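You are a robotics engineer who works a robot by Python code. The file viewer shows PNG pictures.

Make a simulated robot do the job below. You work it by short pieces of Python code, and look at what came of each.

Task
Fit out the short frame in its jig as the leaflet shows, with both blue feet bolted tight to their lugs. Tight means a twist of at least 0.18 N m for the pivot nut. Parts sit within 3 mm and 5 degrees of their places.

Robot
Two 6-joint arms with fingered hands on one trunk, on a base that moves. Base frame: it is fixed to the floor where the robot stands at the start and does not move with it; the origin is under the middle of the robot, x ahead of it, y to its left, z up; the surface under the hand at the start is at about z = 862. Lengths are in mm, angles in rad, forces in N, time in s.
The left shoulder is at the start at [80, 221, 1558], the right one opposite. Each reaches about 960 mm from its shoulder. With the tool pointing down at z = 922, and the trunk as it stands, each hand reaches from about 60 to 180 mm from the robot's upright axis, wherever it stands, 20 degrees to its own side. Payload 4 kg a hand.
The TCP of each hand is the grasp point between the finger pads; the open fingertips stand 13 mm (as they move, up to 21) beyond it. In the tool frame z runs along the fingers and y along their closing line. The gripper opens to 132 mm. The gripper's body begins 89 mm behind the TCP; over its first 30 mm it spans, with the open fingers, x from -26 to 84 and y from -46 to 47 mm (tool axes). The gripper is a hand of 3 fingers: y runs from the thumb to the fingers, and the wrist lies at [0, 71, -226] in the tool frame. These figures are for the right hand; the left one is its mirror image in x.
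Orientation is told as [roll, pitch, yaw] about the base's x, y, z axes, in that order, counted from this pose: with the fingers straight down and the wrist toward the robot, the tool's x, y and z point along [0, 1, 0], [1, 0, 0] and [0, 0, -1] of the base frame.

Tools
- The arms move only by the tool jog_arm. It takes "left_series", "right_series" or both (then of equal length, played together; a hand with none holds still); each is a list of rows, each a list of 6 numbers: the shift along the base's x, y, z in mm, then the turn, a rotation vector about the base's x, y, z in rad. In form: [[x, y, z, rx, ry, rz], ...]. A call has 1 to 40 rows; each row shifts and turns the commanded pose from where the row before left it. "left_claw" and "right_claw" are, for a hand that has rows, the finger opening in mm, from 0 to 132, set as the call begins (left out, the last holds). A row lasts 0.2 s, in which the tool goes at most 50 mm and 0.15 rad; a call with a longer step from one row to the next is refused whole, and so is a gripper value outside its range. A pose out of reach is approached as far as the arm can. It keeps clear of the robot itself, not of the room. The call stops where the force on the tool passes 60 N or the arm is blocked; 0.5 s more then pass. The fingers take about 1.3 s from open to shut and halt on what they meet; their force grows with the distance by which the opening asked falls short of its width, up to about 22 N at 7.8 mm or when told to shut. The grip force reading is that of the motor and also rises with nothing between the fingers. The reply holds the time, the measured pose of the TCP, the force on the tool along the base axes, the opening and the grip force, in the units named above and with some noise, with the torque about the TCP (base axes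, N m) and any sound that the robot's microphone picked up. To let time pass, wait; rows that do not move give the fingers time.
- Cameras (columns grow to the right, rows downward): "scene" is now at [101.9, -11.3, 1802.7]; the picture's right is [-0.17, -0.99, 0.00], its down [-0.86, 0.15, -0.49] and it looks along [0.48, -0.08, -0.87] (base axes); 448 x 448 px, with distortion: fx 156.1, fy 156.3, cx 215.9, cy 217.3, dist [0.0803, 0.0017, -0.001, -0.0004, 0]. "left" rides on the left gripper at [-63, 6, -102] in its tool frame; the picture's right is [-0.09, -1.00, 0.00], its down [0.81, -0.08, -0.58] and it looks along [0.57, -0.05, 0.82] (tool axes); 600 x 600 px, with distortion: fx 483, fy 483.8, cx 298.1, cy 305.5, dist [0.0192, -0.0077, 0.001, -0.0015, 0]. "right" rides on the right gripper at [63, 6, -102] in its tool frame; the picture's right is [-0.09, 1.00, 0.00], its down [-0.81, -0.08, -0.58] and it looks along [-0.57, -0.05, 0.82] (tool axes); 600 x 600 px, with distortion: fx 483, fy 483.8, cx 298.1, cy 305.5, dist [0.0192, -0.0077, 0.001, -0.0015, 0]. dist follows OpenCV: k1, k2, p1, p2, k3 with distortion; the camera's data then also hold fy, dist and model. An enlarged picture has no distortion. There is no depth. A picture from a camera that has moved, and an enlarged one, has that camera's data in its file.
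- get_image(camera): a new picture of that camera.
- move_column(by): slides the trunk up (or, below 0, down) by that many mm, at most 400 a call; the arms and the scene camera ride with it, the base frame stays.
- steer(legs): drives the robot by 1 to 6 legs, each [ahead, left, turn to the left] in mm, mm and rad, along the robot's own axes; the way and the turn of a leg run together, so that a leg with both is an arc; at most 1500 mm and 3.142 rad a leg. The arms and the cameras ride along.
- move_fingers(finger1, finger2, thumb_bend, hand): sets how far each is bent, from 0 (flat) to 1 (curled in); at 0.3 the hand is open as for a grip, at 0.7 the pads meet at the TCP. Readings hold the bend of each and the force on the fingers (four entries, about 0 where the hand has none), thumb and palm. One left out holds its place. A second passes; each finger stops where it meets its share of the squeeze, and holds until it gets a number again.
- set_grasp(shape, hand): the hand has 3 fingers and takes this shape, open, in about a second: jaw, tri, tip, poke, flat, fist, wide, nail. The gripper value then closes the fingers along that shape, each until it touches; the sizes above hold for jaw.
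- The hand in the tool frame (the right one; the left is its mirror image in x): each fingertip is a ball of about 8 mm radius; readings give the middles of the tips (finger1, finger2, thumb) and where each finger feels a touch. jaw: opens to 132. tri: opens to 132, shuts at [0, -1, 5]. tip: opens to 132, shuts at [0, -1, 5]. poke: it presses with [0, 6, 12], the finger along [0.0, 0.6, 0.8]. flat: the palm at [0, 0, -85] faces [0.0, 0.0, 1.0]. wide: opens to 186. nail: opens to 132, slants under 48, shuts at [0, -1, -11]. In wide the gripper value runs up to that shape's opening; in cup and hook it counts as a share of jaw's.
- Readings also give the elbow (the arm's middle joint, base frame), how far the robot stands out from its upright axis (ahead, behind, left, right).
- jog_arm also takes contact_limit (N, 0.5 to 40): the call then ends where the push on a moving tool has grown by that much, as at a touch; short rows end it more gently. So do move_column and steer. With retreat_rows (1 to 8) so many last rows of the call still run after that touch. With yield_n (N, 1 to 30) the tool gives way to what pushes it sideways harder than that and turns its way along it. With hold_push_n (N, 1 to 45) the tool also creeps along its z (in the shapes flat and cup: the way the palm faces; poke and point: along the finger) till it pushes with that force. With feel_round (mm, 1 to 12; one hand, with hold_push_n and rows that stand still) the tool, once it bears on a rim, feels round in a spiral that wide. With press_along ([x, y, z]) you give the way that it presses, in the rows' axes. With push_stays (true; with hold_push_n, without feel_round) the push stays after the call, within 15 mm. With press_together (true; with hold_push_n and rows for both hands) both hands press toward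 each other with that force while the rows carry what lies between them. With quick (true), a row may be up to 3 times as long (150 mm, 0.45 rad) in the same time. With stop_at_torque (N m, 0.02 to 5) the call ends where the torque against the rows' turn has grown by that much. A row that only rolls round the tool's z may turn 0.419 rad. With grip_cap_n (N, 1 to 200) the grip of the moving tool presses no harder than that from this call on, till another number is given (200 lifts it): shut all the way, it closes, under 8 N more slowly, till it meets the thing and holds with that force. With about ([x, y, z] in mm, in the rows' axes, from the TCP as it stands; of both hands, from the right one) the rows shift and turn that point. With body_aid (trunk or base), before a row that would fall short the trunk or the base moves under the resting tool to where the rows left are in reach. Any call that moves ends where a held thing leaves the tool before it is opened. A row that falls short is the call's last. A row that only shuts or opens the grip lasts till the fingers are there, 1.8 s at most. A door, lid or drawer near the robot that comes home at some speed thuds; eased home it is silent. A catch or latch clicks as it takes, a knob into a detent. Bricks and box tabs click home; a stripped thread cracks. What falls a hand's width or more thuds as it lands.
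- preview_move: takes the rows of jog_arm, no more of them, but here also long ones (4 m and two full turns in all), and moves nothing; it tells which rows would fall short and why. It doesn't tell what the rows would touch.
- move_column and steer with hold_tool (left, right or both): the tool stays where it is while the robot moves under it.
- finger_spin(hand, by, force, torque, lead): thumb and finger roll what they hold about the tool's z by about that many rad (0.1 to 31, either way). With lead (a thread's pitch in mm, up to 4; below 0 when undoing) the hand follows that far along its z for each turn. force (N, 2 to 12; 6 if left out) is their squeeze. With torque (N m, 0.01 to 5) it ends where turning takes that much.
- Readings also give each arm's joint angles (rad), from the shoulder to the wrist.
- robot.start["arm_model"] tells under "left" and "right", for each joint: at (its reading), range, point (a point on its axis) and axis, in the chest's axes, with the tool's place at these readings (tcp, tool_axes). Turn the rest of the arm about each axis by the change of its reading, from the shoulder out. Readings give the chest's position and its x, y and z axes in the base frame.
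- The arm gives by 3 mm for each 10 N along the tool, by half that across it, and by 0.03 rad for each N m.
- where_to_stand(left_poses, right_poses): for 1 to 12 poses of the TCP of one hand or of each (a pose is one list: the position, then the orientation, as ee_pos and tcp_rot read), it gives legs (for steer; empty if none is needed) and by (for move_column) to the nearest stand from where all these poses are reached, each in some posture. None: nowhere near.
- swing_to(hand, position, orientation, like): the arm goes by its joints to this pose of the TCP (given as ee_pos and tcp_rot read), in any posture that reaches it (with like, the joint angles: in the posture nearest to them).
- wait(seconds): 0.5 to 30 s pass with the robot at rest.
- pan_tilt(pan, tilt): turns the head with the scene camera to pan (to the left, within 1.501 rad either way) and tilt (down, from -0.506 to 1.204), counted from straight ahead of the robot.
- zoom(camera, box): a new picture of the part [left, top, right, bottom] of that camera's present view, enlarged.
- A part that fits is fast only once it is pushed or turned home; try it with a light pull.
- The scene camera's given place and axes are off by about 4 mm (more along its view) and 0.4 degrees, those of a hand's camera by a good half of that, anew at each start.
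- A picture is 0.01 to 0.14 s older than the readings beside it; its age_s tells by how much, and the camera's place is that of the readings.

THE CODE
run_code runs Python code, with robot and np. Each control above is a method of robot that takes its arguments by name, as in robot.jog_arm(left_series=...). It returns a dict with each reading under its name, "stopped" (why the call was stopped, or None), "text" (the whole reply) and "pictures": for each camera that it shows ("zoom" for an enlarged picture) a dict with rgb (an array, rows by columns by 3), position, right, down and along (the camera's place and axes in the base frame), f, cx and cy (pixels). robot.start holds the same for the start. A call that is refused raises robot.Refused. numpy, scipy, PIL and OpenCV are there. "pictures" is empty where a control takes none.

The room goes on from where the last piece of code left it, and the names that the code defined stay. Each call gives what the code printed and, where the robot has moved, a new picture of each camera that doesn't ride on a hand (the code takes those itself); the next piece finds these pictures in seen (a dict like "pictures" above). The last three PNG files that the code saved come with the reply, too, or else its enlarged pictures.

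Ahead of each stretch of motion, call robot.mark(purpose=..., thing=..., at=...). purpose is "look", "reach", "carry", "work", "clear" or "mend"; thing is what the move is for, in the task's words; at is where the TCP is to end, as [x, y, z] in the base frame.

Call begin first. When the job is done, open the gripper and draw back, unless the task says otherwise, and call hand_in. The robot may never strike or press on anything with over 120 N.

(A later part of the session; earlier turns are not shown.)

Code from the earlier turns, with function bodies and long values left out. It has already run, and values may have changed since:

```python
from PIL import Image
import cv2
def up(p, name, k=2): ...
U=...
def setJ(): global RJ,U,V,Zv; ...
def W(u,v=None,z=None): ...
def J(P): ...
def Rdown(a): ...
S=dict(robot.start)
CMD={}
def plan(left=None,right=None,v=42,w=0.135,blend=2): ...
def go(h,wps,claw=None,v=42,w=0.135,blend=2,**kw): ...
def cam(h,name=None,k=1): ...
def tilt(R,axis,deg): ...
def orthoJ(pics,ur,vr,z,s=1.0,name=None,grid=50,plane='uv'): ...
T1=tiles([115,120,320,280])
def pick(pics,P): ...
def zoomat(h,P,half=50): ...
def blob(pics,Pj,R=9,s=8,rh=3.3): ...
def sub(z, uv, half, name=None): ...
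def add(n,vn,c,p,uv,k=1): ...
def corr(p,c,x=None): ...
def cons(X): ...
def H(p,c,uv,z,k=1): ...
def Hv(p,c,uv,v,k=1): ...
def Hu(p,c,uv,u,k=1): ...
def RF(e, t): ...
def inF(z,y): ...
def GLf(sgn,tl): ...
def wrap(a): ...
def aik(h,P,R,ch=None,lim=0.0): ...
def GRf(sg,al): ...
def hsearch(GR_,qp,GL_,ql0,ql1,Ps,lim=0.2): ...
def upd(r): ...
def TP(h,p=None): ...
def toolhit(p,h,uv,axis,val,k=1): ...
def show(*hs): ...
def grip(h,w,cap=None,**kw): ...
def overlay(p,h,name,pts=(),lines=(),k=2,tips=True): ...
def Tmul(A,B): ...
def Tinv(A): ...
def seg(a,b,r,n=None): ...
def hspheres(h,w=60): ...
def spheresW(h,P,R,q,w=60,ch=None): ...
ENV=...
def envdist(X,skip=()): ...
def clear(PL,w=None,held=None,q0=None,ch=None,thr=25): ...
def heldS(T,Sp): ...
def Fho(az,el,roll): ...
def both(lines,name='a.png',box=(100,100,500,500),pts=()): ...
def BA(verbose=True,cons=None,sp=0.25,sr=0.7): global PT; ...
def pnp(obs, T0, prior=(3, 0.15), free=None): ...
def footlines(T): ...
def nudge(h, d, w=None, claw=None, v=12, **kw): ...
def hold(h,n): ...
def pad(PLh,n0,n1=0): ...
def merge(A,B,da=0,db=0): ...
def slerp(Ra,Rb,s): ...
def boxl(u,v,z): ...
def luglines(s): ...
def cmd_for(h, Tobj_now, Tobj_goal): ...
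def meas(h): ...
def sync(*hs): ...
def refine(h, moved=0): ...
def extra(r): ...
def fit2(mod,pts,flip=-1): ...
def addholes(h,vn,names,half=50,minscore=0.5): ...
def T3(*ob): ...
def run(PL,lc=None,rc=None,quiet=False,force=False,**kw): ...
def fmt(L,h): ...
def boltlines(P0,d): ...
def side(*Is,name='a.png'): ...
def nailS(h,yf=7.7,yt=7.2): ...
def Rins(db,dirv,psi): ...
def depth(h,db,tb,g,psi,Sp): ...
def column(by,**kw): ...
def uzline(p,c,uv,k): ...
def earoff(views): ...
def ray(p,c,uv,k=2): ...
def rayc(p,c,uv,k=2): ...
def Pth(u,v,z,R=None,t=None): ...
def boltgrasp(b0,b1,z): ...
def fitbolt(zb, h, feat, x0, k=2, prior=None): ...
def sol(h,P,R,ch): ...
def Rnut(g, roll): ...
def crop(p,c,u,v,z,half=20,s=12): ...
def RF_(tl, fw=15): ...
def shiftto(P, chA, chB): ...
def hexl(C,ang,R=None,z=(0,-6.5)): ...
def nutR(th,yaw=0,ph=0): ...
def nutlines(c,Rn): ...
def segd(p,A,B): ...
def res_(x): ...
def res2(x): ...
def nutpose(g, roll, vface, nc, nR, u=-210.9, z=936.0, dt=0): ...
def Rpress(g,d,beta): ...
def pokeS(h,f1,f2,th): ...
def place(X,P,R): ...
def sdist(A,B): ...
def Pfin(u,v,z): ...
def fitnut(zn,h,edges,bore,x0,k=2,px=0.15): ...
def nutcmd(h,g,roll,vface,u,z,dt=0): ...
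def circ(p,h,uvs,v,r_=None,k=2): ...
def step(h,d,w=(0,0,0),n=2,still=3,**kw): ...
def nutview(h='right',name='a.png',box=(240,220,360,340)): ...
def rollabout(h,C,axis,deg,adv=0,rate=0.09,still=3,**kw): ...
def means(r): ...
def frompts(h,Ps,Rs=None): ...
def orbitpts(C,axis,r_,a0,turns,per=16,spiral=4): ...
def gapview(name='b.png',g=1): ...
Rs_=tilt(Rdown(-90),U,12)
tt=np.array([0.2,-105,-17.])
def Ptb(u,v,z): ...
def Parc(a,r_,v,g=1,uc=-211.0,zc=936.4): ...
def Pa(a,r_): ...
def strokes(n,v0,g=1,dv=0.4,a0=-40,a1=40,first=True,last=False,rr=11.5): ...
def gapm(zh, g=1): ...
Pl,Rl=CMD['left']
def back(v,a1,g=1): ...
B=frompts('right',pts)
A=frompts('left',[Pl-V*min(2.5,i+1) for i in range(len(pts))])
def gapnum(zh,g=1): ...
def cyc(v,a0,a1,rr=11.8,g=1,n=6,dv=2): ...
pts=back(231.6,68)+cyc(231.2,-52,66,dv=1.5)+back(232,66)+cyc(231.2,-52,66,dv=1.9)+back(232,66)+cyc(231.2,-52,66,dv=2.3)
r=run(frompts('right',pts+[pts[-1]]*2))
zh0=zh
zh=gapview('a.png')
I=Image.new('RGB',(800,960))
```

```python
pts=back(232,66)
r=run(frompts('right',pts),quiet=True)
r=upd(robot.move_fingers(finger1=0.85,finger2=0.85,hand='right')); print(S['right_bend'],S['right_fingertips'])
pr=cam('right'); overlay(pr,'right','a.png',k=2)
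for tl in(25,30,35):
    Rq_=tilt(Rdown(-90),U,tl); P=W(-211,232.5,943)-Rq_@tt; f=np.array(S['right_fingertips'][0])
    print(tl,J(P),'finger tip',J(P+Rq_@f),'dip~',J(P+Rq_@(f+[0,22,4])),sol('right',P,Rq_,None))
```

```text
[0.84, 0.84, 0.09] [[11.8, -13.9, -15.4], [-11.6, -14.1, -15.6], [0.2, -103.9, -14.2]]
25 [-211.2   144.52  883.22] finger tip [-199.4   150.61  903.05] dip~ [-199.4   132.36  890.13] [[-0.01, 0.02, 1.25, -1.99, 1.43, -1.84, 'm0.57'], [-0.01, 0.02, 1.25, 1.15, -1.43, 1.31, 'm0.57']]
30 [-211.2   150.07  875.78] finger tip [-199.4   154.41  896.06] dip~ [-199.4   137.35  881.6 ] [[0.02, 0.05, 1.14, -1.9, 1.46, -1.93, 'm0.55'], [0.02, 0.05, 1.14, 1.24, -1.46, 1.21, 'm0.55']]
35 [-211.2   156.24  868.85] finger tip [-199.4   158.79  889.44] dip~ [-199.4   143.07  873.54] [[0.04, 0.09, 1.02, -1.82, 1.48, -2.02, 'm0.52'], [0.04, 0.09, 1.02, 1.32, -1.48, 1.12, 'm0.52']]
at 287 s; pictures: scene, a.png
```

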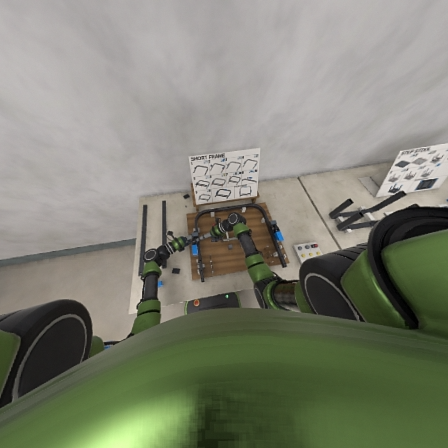

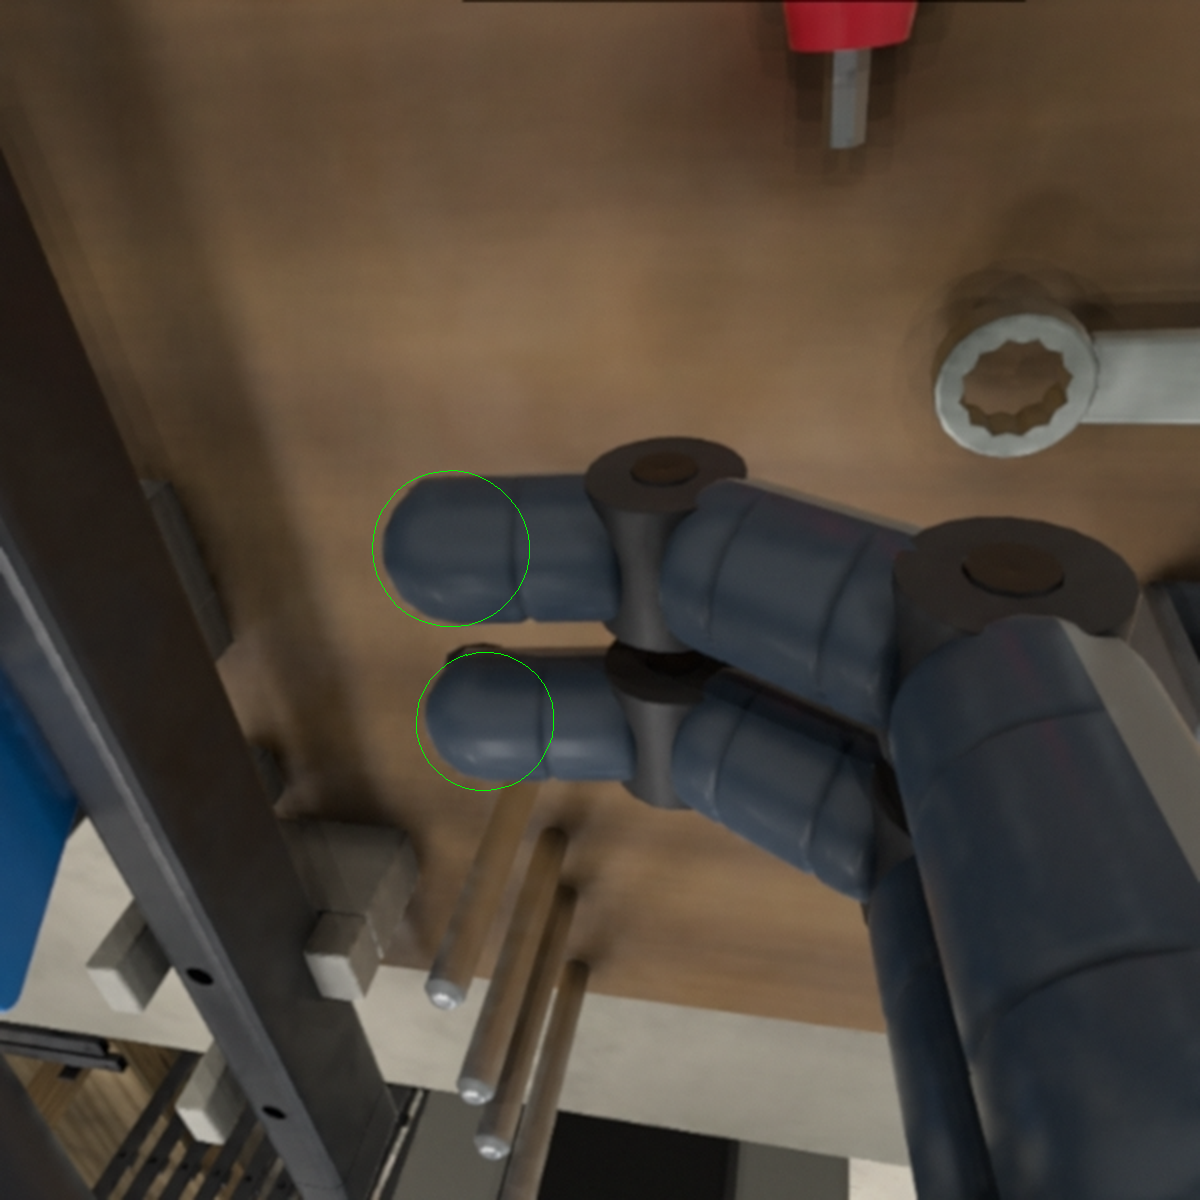

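```python
TOOLV=[pr]
print(type(T1),len(T1))
I1=orthoJ([corr(p,'scene') for p in T1],(-290,-50),(-110,160),878,s=4,grid=20); I1.save('a.png')
for zz in(872,878,884): print(zz,'ring',H(pr,'right',(1016,386),zz,2),'stub',H(pr,'right',(846,147),zz,2))
print(J(T1[0]['position']))
```

```text
<class 'list'> 12
872 ring [-215.33   78.82  872.  ] stub [-180.77  105.52  872.  ]
878 ring [-212.8    79.94  878.  ] stub [-179.64  105.55  878.  ]
884 ring [-210.27   81.06  884.  ] stub [-178.51  105.59  884.  ]
[-754.78  245.92 1802.9 ]
at 287 s; pictures: a.png
```

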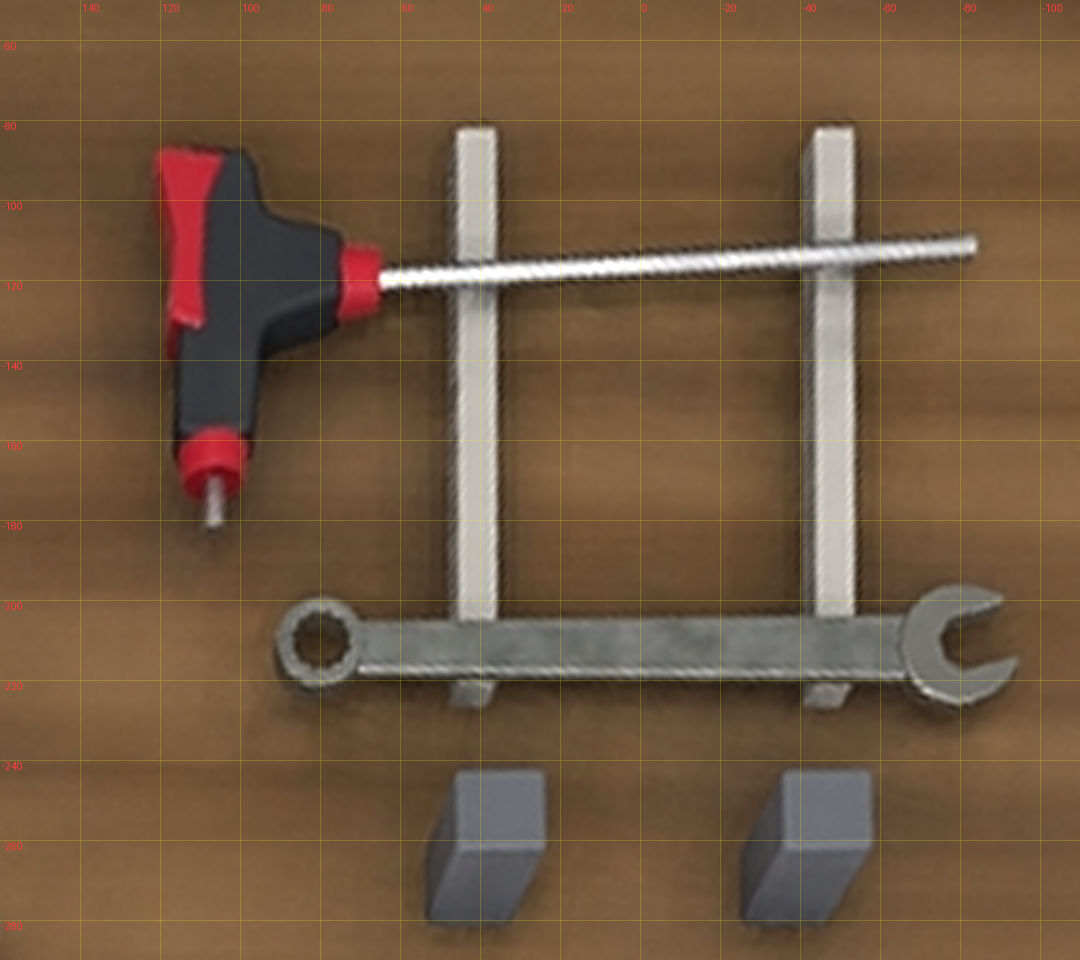

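```python
Rold=Rs_; Rs_=tilt(Rdown(-90),U,27); tt=np.array([0.2,-104.3,-15.5])
def cyc(v,a0,a1,rr=11.8,g=1,n=5,dv=1):
    return [Parc(a0+10,20,v,g),Parc(a0,15,v,g)]+[Parc(a,rr,v+dv*min(1,i/2),g) for i,a in enumerate(np.linspace(a0+2,a1,n+1))]
def back(v,a1,g=1): return [Parc(a1-4,17,v-2,g),Parc(18,23,v-2,g),Parc(-8,23.5,v-1,g)]
P0_,R0_=CMD['right']; c0=P0_+R0_@tt; c1=Parc(-20,24,231)+Rs_@tt
Rl_=[slerp(Rold,Rs_,s) for s in(0.25,0.5,0.75,1)]; Pl_=[c0+(c1-c0)*s-R_@tt for s,R_ in zip((0.25,0.5,0.75,1),Rl_)]
pts=cyc(231.5,-45,48)+back(232.5,48)+cyc(231.5,-45,48)+back(232.5,48)+cyc(231.7,-45,48); pts+=[pts[-1]]*2
PL=frompts('right',Pl_+pts,Rl_+[Rs_]*len(pts)); print(len(PL['right'][0]))
r=run(PL); print(S['right_fingertips'],S['right_touch'],S['left_touch']); means(r)
zh0=zh; zh=gapview('a.png'); I=Image.new('RGB',(800,960)); I.paste(gapm(zh0),(0,0)); I.paste(gapm(zh),(0,480)); I.save('b.png'); print(gapnum(zh))
```

```text
36
right J [-202.22  147.27  882.41] err [ 0.21  0.46 -0.72] rot err [ 0.09  0.25 -0.3 ] F [ 1.69 -1.92 -0.4 ] T [ 0.12  0.08 -0.12] w 78.8 g 1.5 [0.1, 0.0, 0.1, 0.0, 2.2, 0.0] q [-0.01  0.05  1.2   1.19 -1.44  1.28]
 t 294.9 stopped: None
   > left_mean force: [-1.27, 4.03, -0.16]
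   > right_mean force: [3.09, -0.52, 3.54]
[[11.9, -14.3, -16.6], [-11.6, -13.8, -16.4], [-0.3, -107.1, -17.6]] [None, None, [-2.9, -110.7, -12.9]] [None, [13.6, 32.5, 8.7], None]
left meanF [-0.55  4.19 -0.16] fingers [0.0, 6.4, 0.0, 0.1, 0.0, 0.0]
right meanF [ 2.95 -1.05  3.54] fingers [0.1, 0.0, 0.1, 0.0, 2.2, 0.0]
(np.float64(7.75), np.float64(13.5))
at 295 s; pictures: scene, a.png, b.png
```

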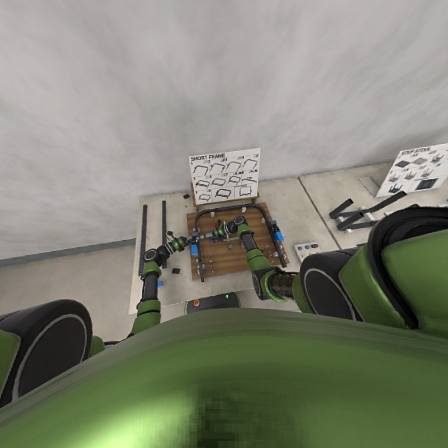

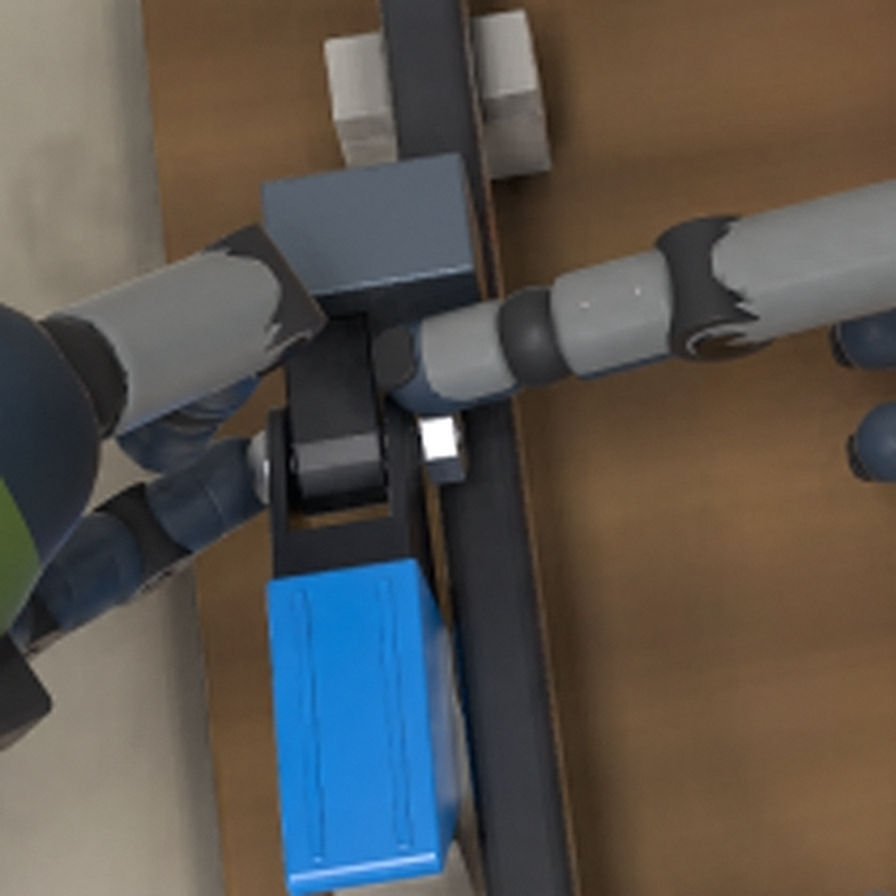

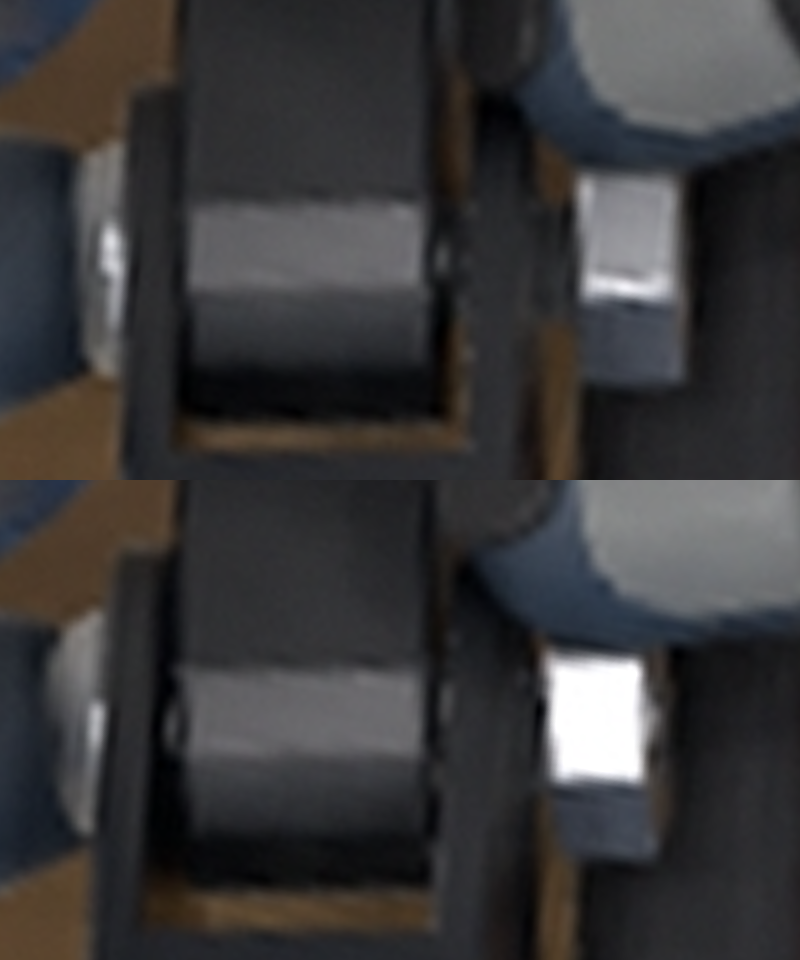

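```python
pts=back(232.5,48)+cyc(231.6,-45,46,dv=0.7)+back(232.5,46)+cyc(231.6,-45,46,dv=0.8)+back(232.5,46)+cyc(231.8,-45,46,dv=0.8)+[Parc(44,16.5,229.5),Parc(36,21,228.5)]; pts+=[pts[-1]]*2
PL=frompts('right',pts); print(len(PL['right'][0]))
r=run(PL); print(S['right_fingertips'],S['right_touch'],S['left_touch']); means(r)
zh0=zh; zh=gapview('a.png'); I=Image.new('RGB',(800,960)); I.paste(gapm(zh0),(0,0)); I.paste(gapm(zh),(0,480)); I.save('b.png'); print(gapnum(zh))
```

```text
37
right J [-197.65  144.1   890.76] err [ 1.2   1.5  -1.47] rot err [-0.18  0.14 -0.02] F [0.12 0.08 0.  ] T [-0.   -0.01  0.02] w 76.2 g 0.0 [0.0, 0.0, 0.0, 0.1, 0.0, 0.0] q [ 0.    0.04  1.23  1.18 -1.46  1.3 ]
 t 303.1 stopped: None
   > left_mean force: [-2.67, 5.13, 2.68]
   > right_mean force: [0.08, 0.02, 0.21]
[[11.9, -14.3, -16.6], [-11.6, -13.8, -16.4], [-0.2, -104.3, -16.0]] [None, None, [-2.9, -110.7, -12.9]] [None, [14.0, 31.6, 9.2], None]
left meanF [-1.74  5.52  2.68] fingers [0.0, 2.6, 0.1, 0.0, 0.1, 0.0]
right meanF [0.08 0.01 0.21] fingers [0.0, 0.0, 0.0, 0.1, 0.0, 0.0]
(np.float64(8.8125), np.float64(14.5625))
at 303 s; pictures: scene, a.png, b.png
```

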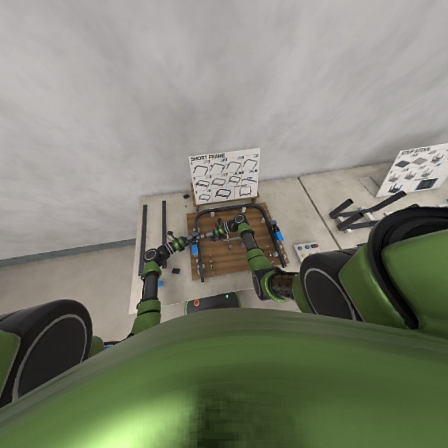

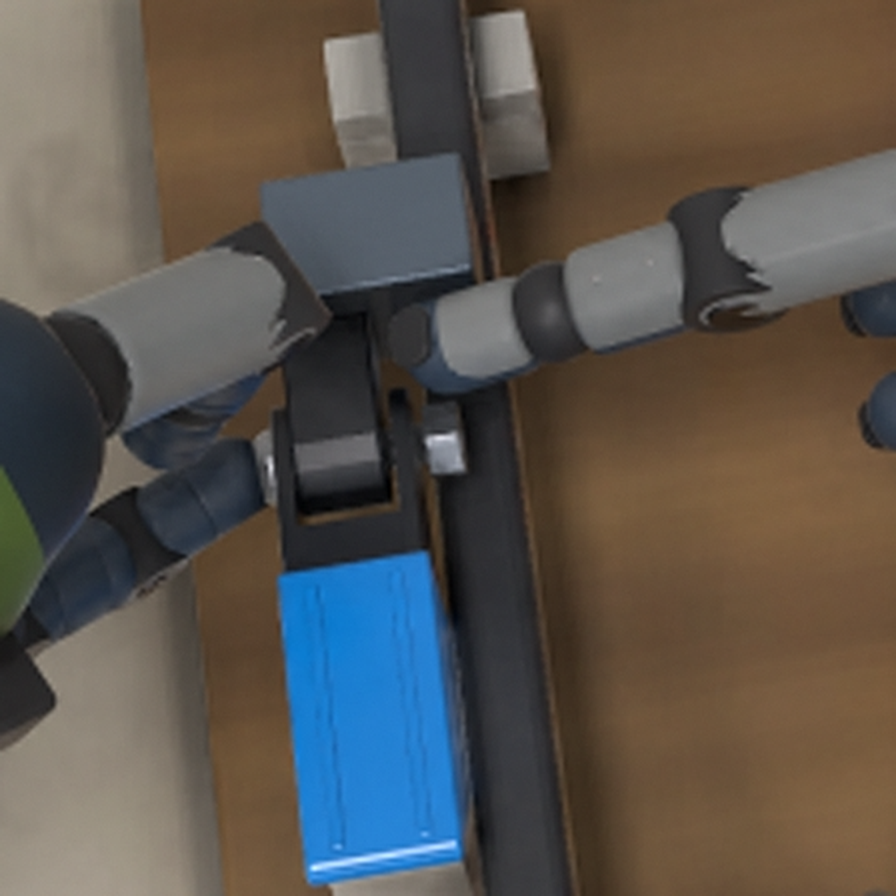

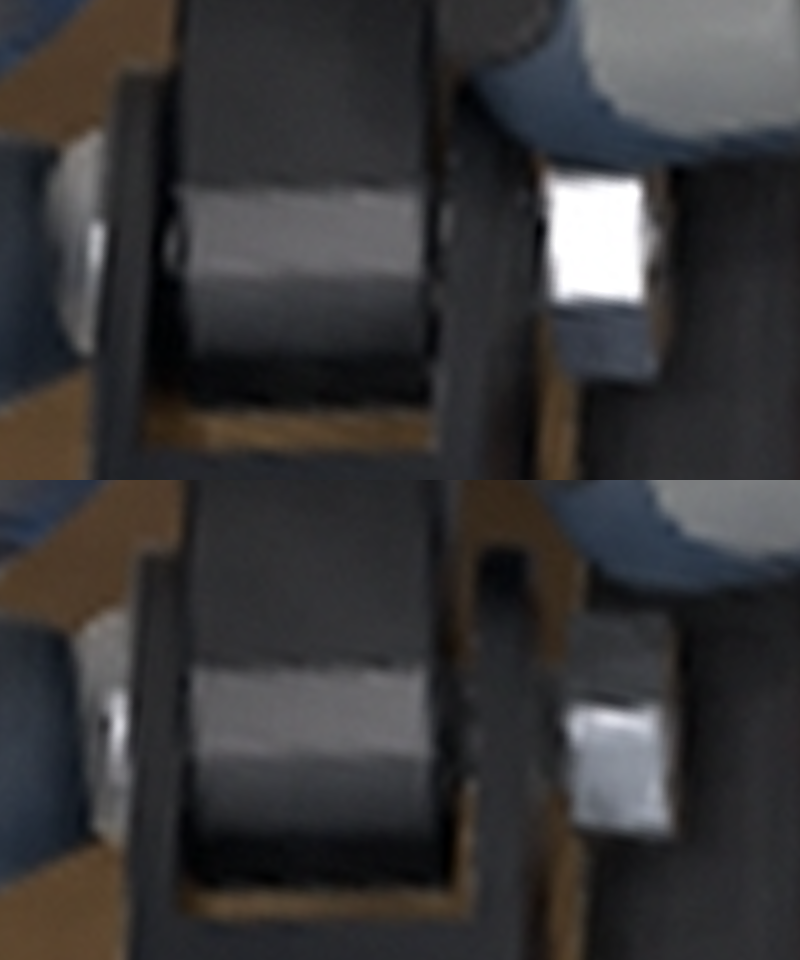

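```python
def span(zh,g=1):
    a=np.asarray(gapm(zh,g)).astype(float)
    if g<0: a=a[:,::-1]
    return a
def cmp(zh0,zh,g=1,name='b.png'):
    I=Image.new('RGB',(800,960)); I.paste(gapm(zh0,g),(0,0)); I.paste(gapm(zh,g),(0,480)); I.save(name)
v_=230.2
pts=back(v_+1,46)[1:]+cyc(v_,-48,50,rr=11.3,dv=0)+back(v_,50)+cyc(v_,-48,50,rr=11.3,dv=0.3)+back(v_,50)+cyc(v_,-48,50,rr=11.3,dv=0.5); pts+=[pts[-1]]*2
r=run(frompts('right',pts)); print(S['right_fingertips'],S['right_touch'],S['left_touch']); means(r)
zh0=zh; zh=gapview('a.png'); cmp(zh0,zh); print(gapnum(zh))
```

```text
right J [-202.12  143.1   881.14] err [ 0.43 -1.7  -1.36] rot err [ 0.18  0.3  -0.23] F [ 1.12 -1.72 -1.5 ] T [ 0.04  0.09 -0.11] w 71.0 g 1.0 [0.0, 0.0, 0.0, 0.0, 2.3, 0.1] q [ 0.    0.05  1.2   1.19 -1.44  1.27]
 t 310.6 stopped: None
   > left_mean force: [-1.37, 4.61, 1.22]
   > right_mean force: [2.82, -2.48, 3.27]
[[11.9, -14.3, -16.6], [-11.6, -13.8, -16.4], [0.6, -99.7, -11.2]] [None, None, [-6.2, -102.9, -8.9]] [None, [11.9, 33.1, 8.5], None]
left meanF [-0.55  4.78  1.22] fingers [0.0, 1.3, 0.1, 0.0, 0.1, 0.1]
right meanF [ 2.35 -2.93  3.27] fingers [0.0, 0.0, 0.0, 0.0, 2.3, 0.1]
(np.float64(5.875), np.float64(11.6875))
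at 311 s; pictures: scene, a.png, b.png
```

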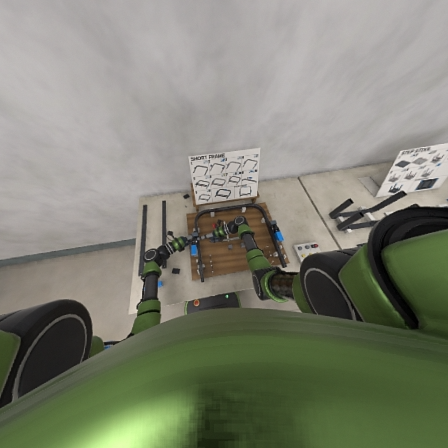

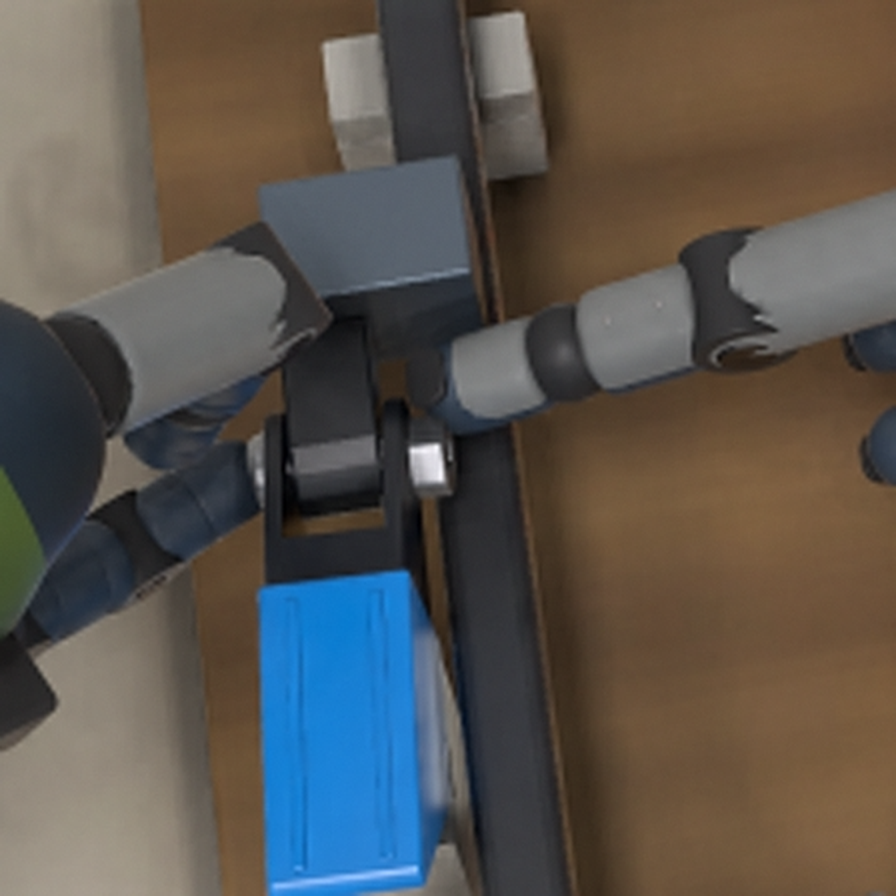

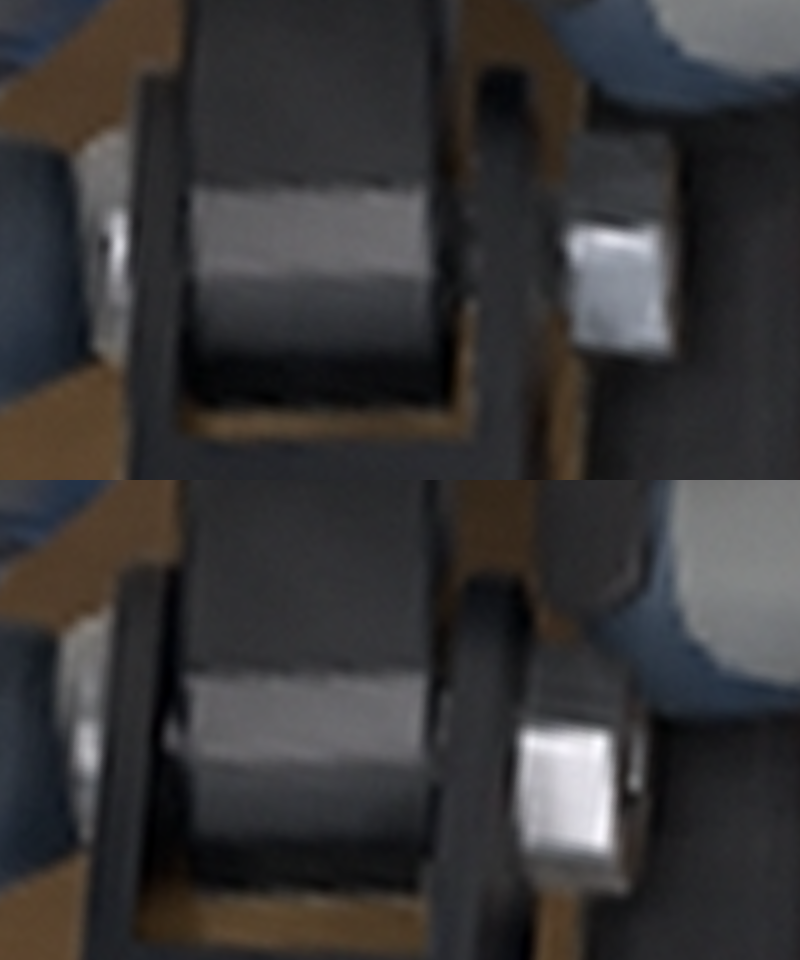

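```python
show()
print(S['right_fingertips'],S['left_fingertips'])
p=robot.get_image(camera='scene')['pictures']['scene']; up(p,'a.png',2)
zh=zoomat('scene',W(-230,240,930),20); up(zh,'b.png',2)
side(cam('left'),cam('right'),name='c.png')
print({k:S[k] for k in S if 'pan' in k or 'tilt' in k or 'chest' in k or 'robot' in k})
print(ENV.keys())
```

```text
left J [-197.53  257.5   964.54] err [-1.06  2.5   0.99] rot err [ 0.36  0.07 -0.11] F [-0.76  1.45 -0.7 ] T [ 0.03 -0.02 -0.03] w 44.8 g 0.8 [0.0, 1.3, 0.1, 0.0, 0.1, 0.1] q [ 0.06 -0.27  1.56  1.63 -1.14  1.07]
right J [-202.12  143.1   881.14] err [ 0.43 -1.7  -1.36] rot err [ 0.18  0.3  -0.23] F [ 1.12 -1.72 -1.5 ] T [ 0.04  0.09 -0.11] w 71.0 g 1.0 [0.0, 0.0, 0.0, 0.0, 2.3, 0.1] q [ 0.    0.05  1.2   1.19 -1.44  1.27]
 t 310.6 stopped: None
[[11.9, -14.3, -16.6], [-11.6, -13.8, -16.4], [0.6, -99.7, -11.2]] [[-12.2, 73.8, 5.8], [12.0, 34.1, 3.6], [-0.7, 20.2, -16.0]]
{'robot x, y, heading': [209.7, -40.9, 0.177], 'chest position': [212.3, -39.2, 1570.3], 'chest axes': [[0.9847, 0.1744, -0.0018], [-0.1744, 0.9847, 0.0001], [0.0018, 0.0002, 1.0]], 'head pan, tilt': [-0.171, 1.061]}
dict_keys(['table', 'board', 'legL', 'legR', 'bow', 'cornL', 'cornR', 'boxL', 'boxR', 'lugL', 'lugR', 'pinsL', 'pinsR', 'tools', 'tray', 'leaf1', 'leaf2', 'leaf3', 'stool', 'wall', 'footR', 'footL', 'earR', 'restR', 'stopsR', 'earL', 'restL', 'stopsL'])
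at 312 s; pictures: a.png, b.png, c.png
```

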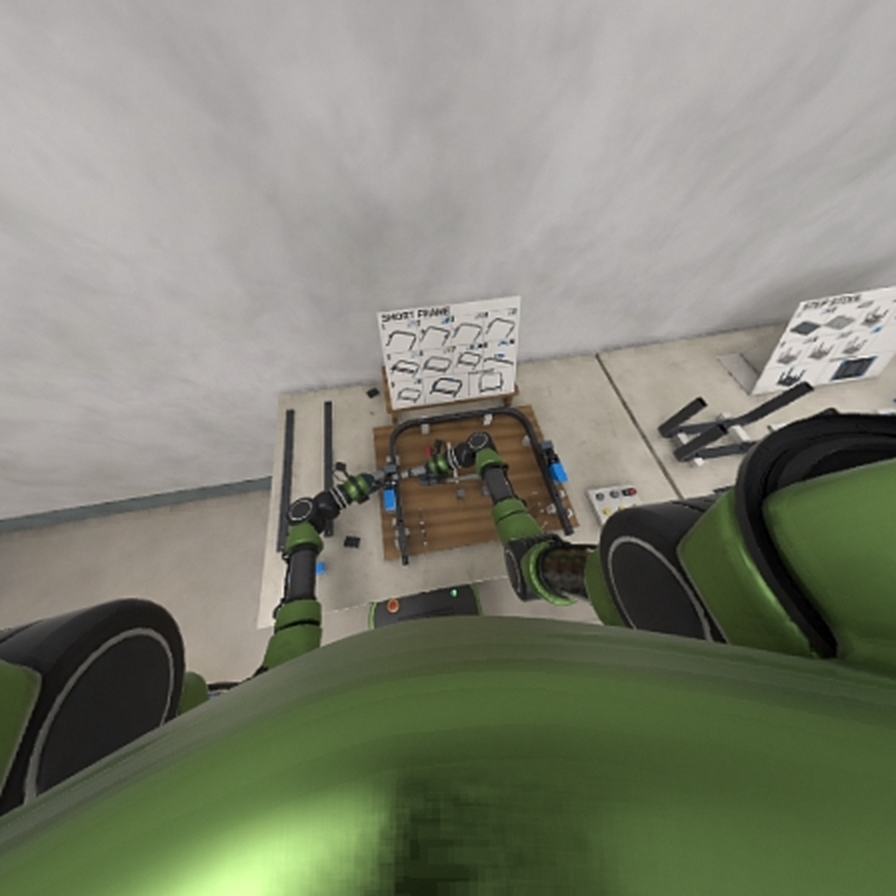

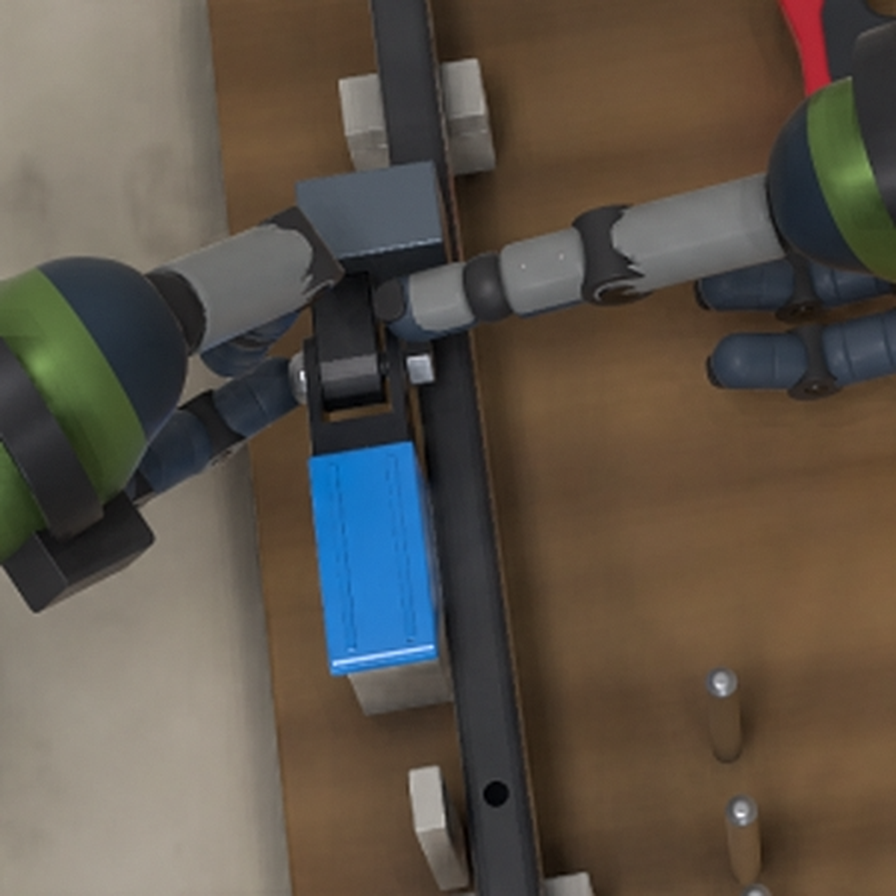

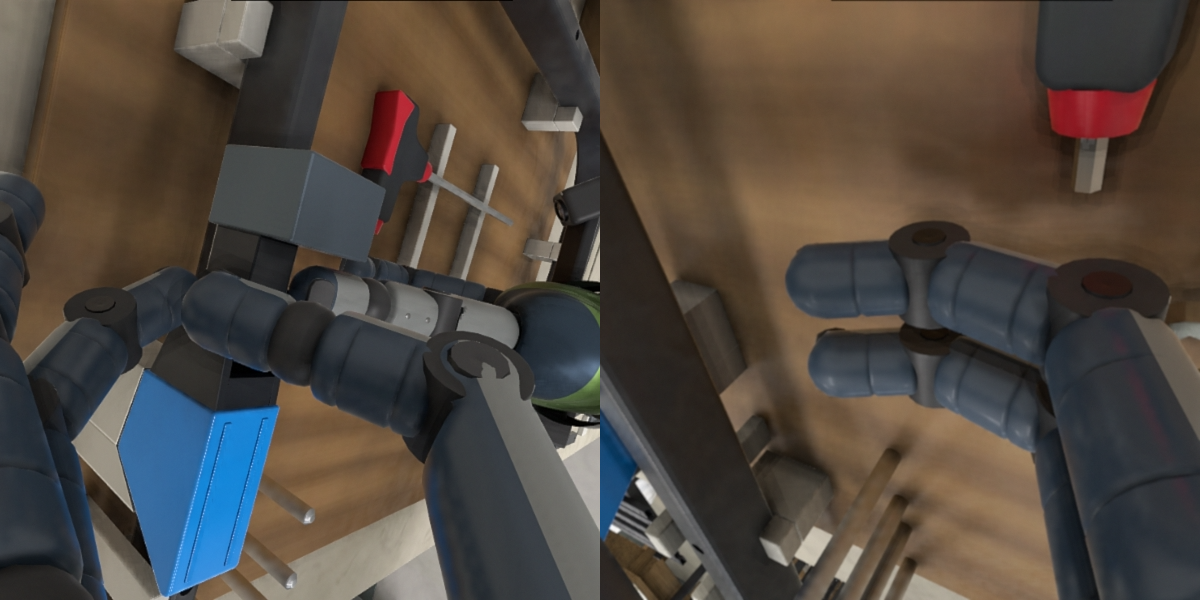

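```python
robot.mark(purpose='work',thing='left pivot nut',at=Parc(-8,23.5,229.2).tolist())
r=go('right',[(P,Rs_) for P in back(230.2,50)],v=14)
zh=gapview('a.png'); print(gapnum(zh)); gapm(zh).save('b.png')
z2=zoomat('scene',W(-240,245,935),14); overlay(z2,'scene','c.png',lines=luglines(1),k=2)
```

```text
right J [-214.14  143.46  897.27] err [ 0.33  0.15 -1.24] rot err [-0.15  0.21 -0.01] F [ 0.19 -1.25 -0.2 ] T [0.   0.01 0.02] w 75.5 g 0.0 [0.1, 0.0, 0.1, 0.0, 0.0, 0.0] q [ 0.   -0.01  1.31  1.18 -1.47  1.32]
 t 314.9 stopped: None
(np.float64(7.9375), np.float64(12.3125))
at 315 s; pictures: scene, a.png, b.png, c.png
```

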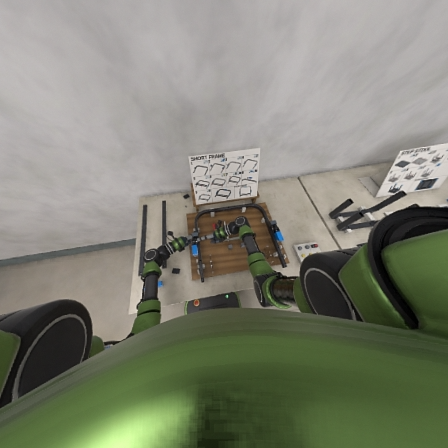

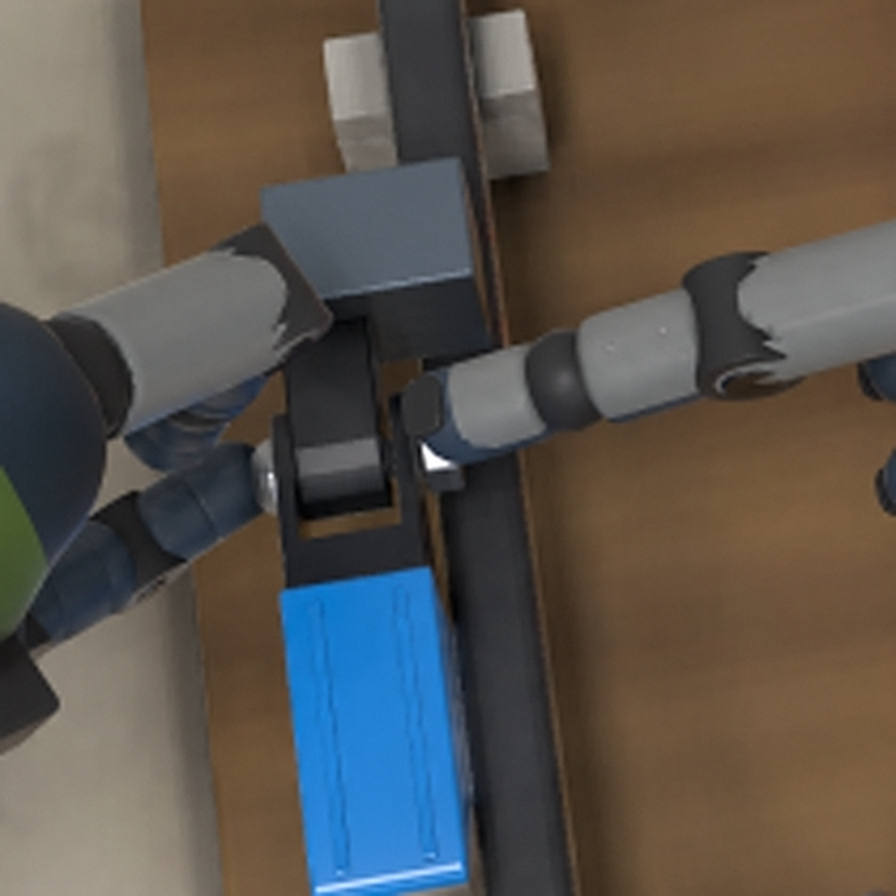

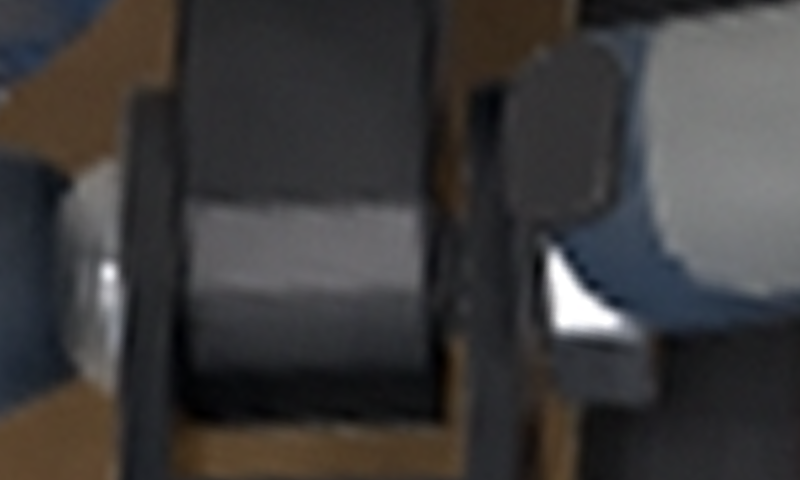

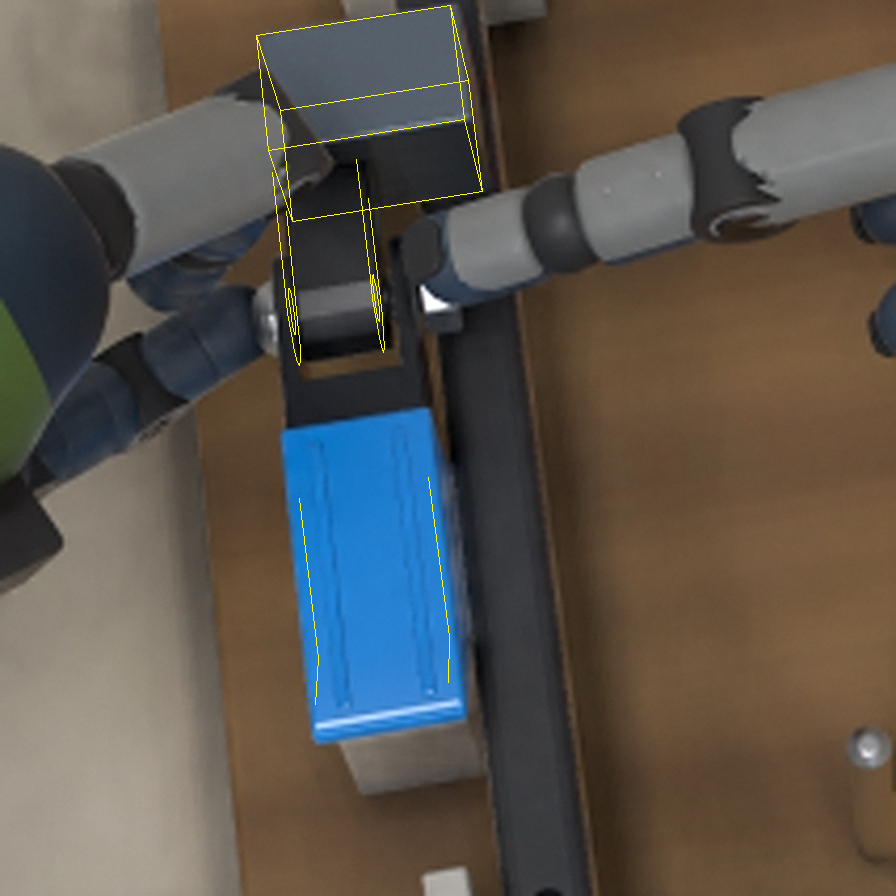

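```python
zh0=zh
wp=[]
for k in range(3): wp+=cyc(230.2,-48,48,rr=11.3)+back(230.2,48)
PL=plan(right=[(P,Rs_) for P in wp],v=20,blend=1); print(len(PL['right'][0]))
import inspect
```

```text
12
at 315 s; pictures: none, as the robot has not moved
```

```python
PL=plan(right=[(P,Rs_) for P in wp],v=6,blend=0.5); print(len(PL['right'][0]))
r=run(PL)
zh=gapview('a.png'); print(gapnum(zh)); cmp(zh0,zh)
```

```text
36
right J [-214.02  144.42  897.11] err [ 0.45  1.11 -1.4 ] rot err [-0.09  0.02  0.05] F [-0.11  0.53 -0.1 ] T [-0.03  0.02  0.  ] w 75.5 g 0.0 [0.0, 0.0, 0.1, 0.0, 0.1, 0.0] q [ 0.   -0.01  1.31  1.18 -1.47  1.33]
 t 322.7 stopped: None
(np.float64(5.9375), np.float64(10.5))
at 323 s; pictures: scene, a.png, b.png
```

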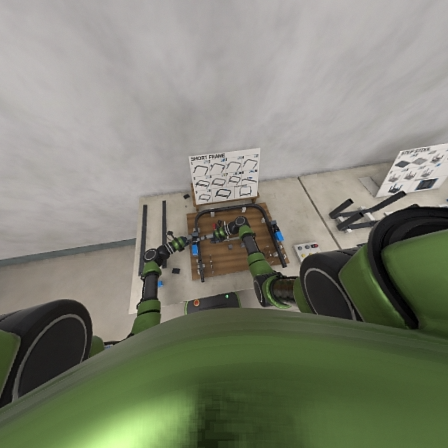

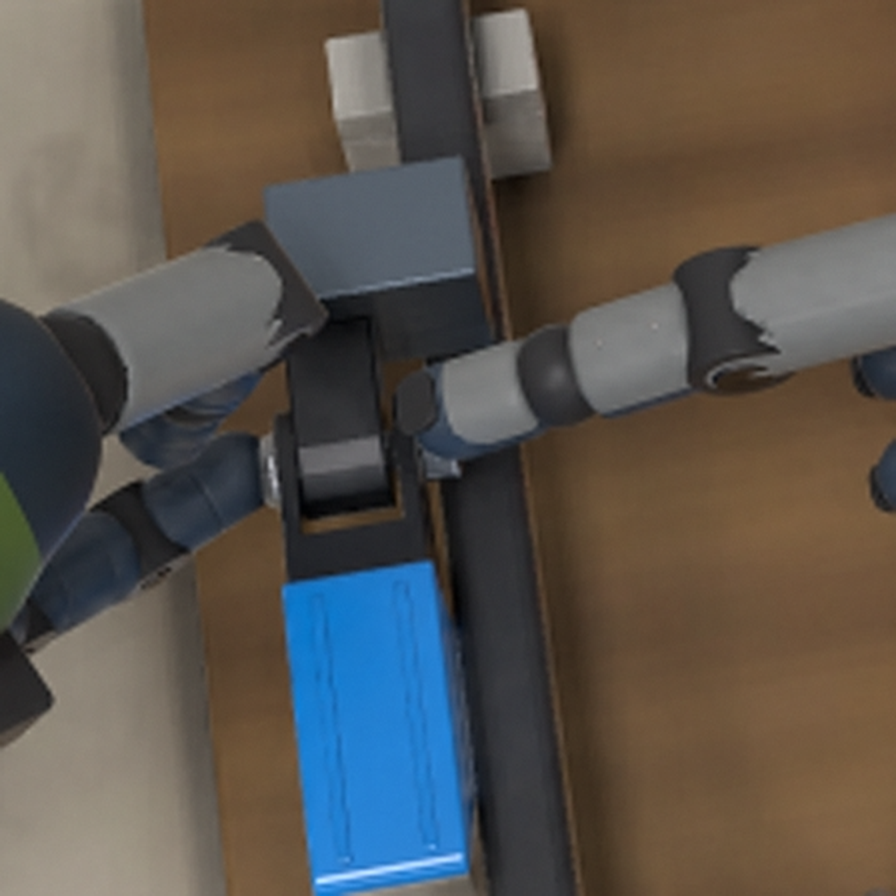

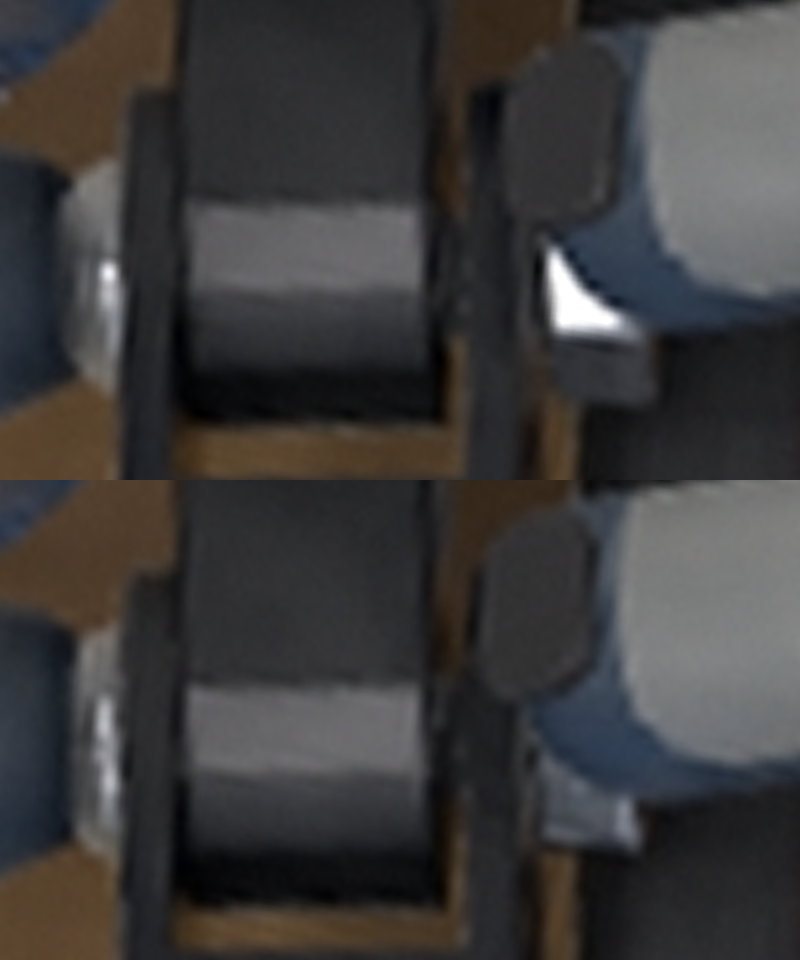

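```python
zh0=zh
wp=[]
for k in range(2): wp+=cyc(230.2,-48,48,rr=11.3)+back(230.2,48)
PL=plan(right=[(P,Rs_) for P in wp],v=6,blend=0.5); print(len(PL['right'][0]))
r=run(PL)
zh=gapview('a.png'); print(gapnum(zh)); cmp(zh0,zh)
zl=zoomat('left',W(-211,266,936),70); up(zl,'c.png',1)
```

```text
24
right J [-214.95  143.68  899.4 ] err [-0.48  0.37  0.89] rot err [-0.12  0.04  0.01] F [ 0.18 -0.13 -0.5 ] T [-0.03 -0.    0.03] w 75.6 g 0.0 [0.0, 0.1, 0.1, 0.0, 0.0, 0.0] q [ 0.   -0.01  1.32  1.18 -1.47  1.33]
 t 328.9 stopped: None
(np.float64(5.875), np.float64(12.0625))
at 329 s; pictures: scene, a.png, b.png, c.png
```

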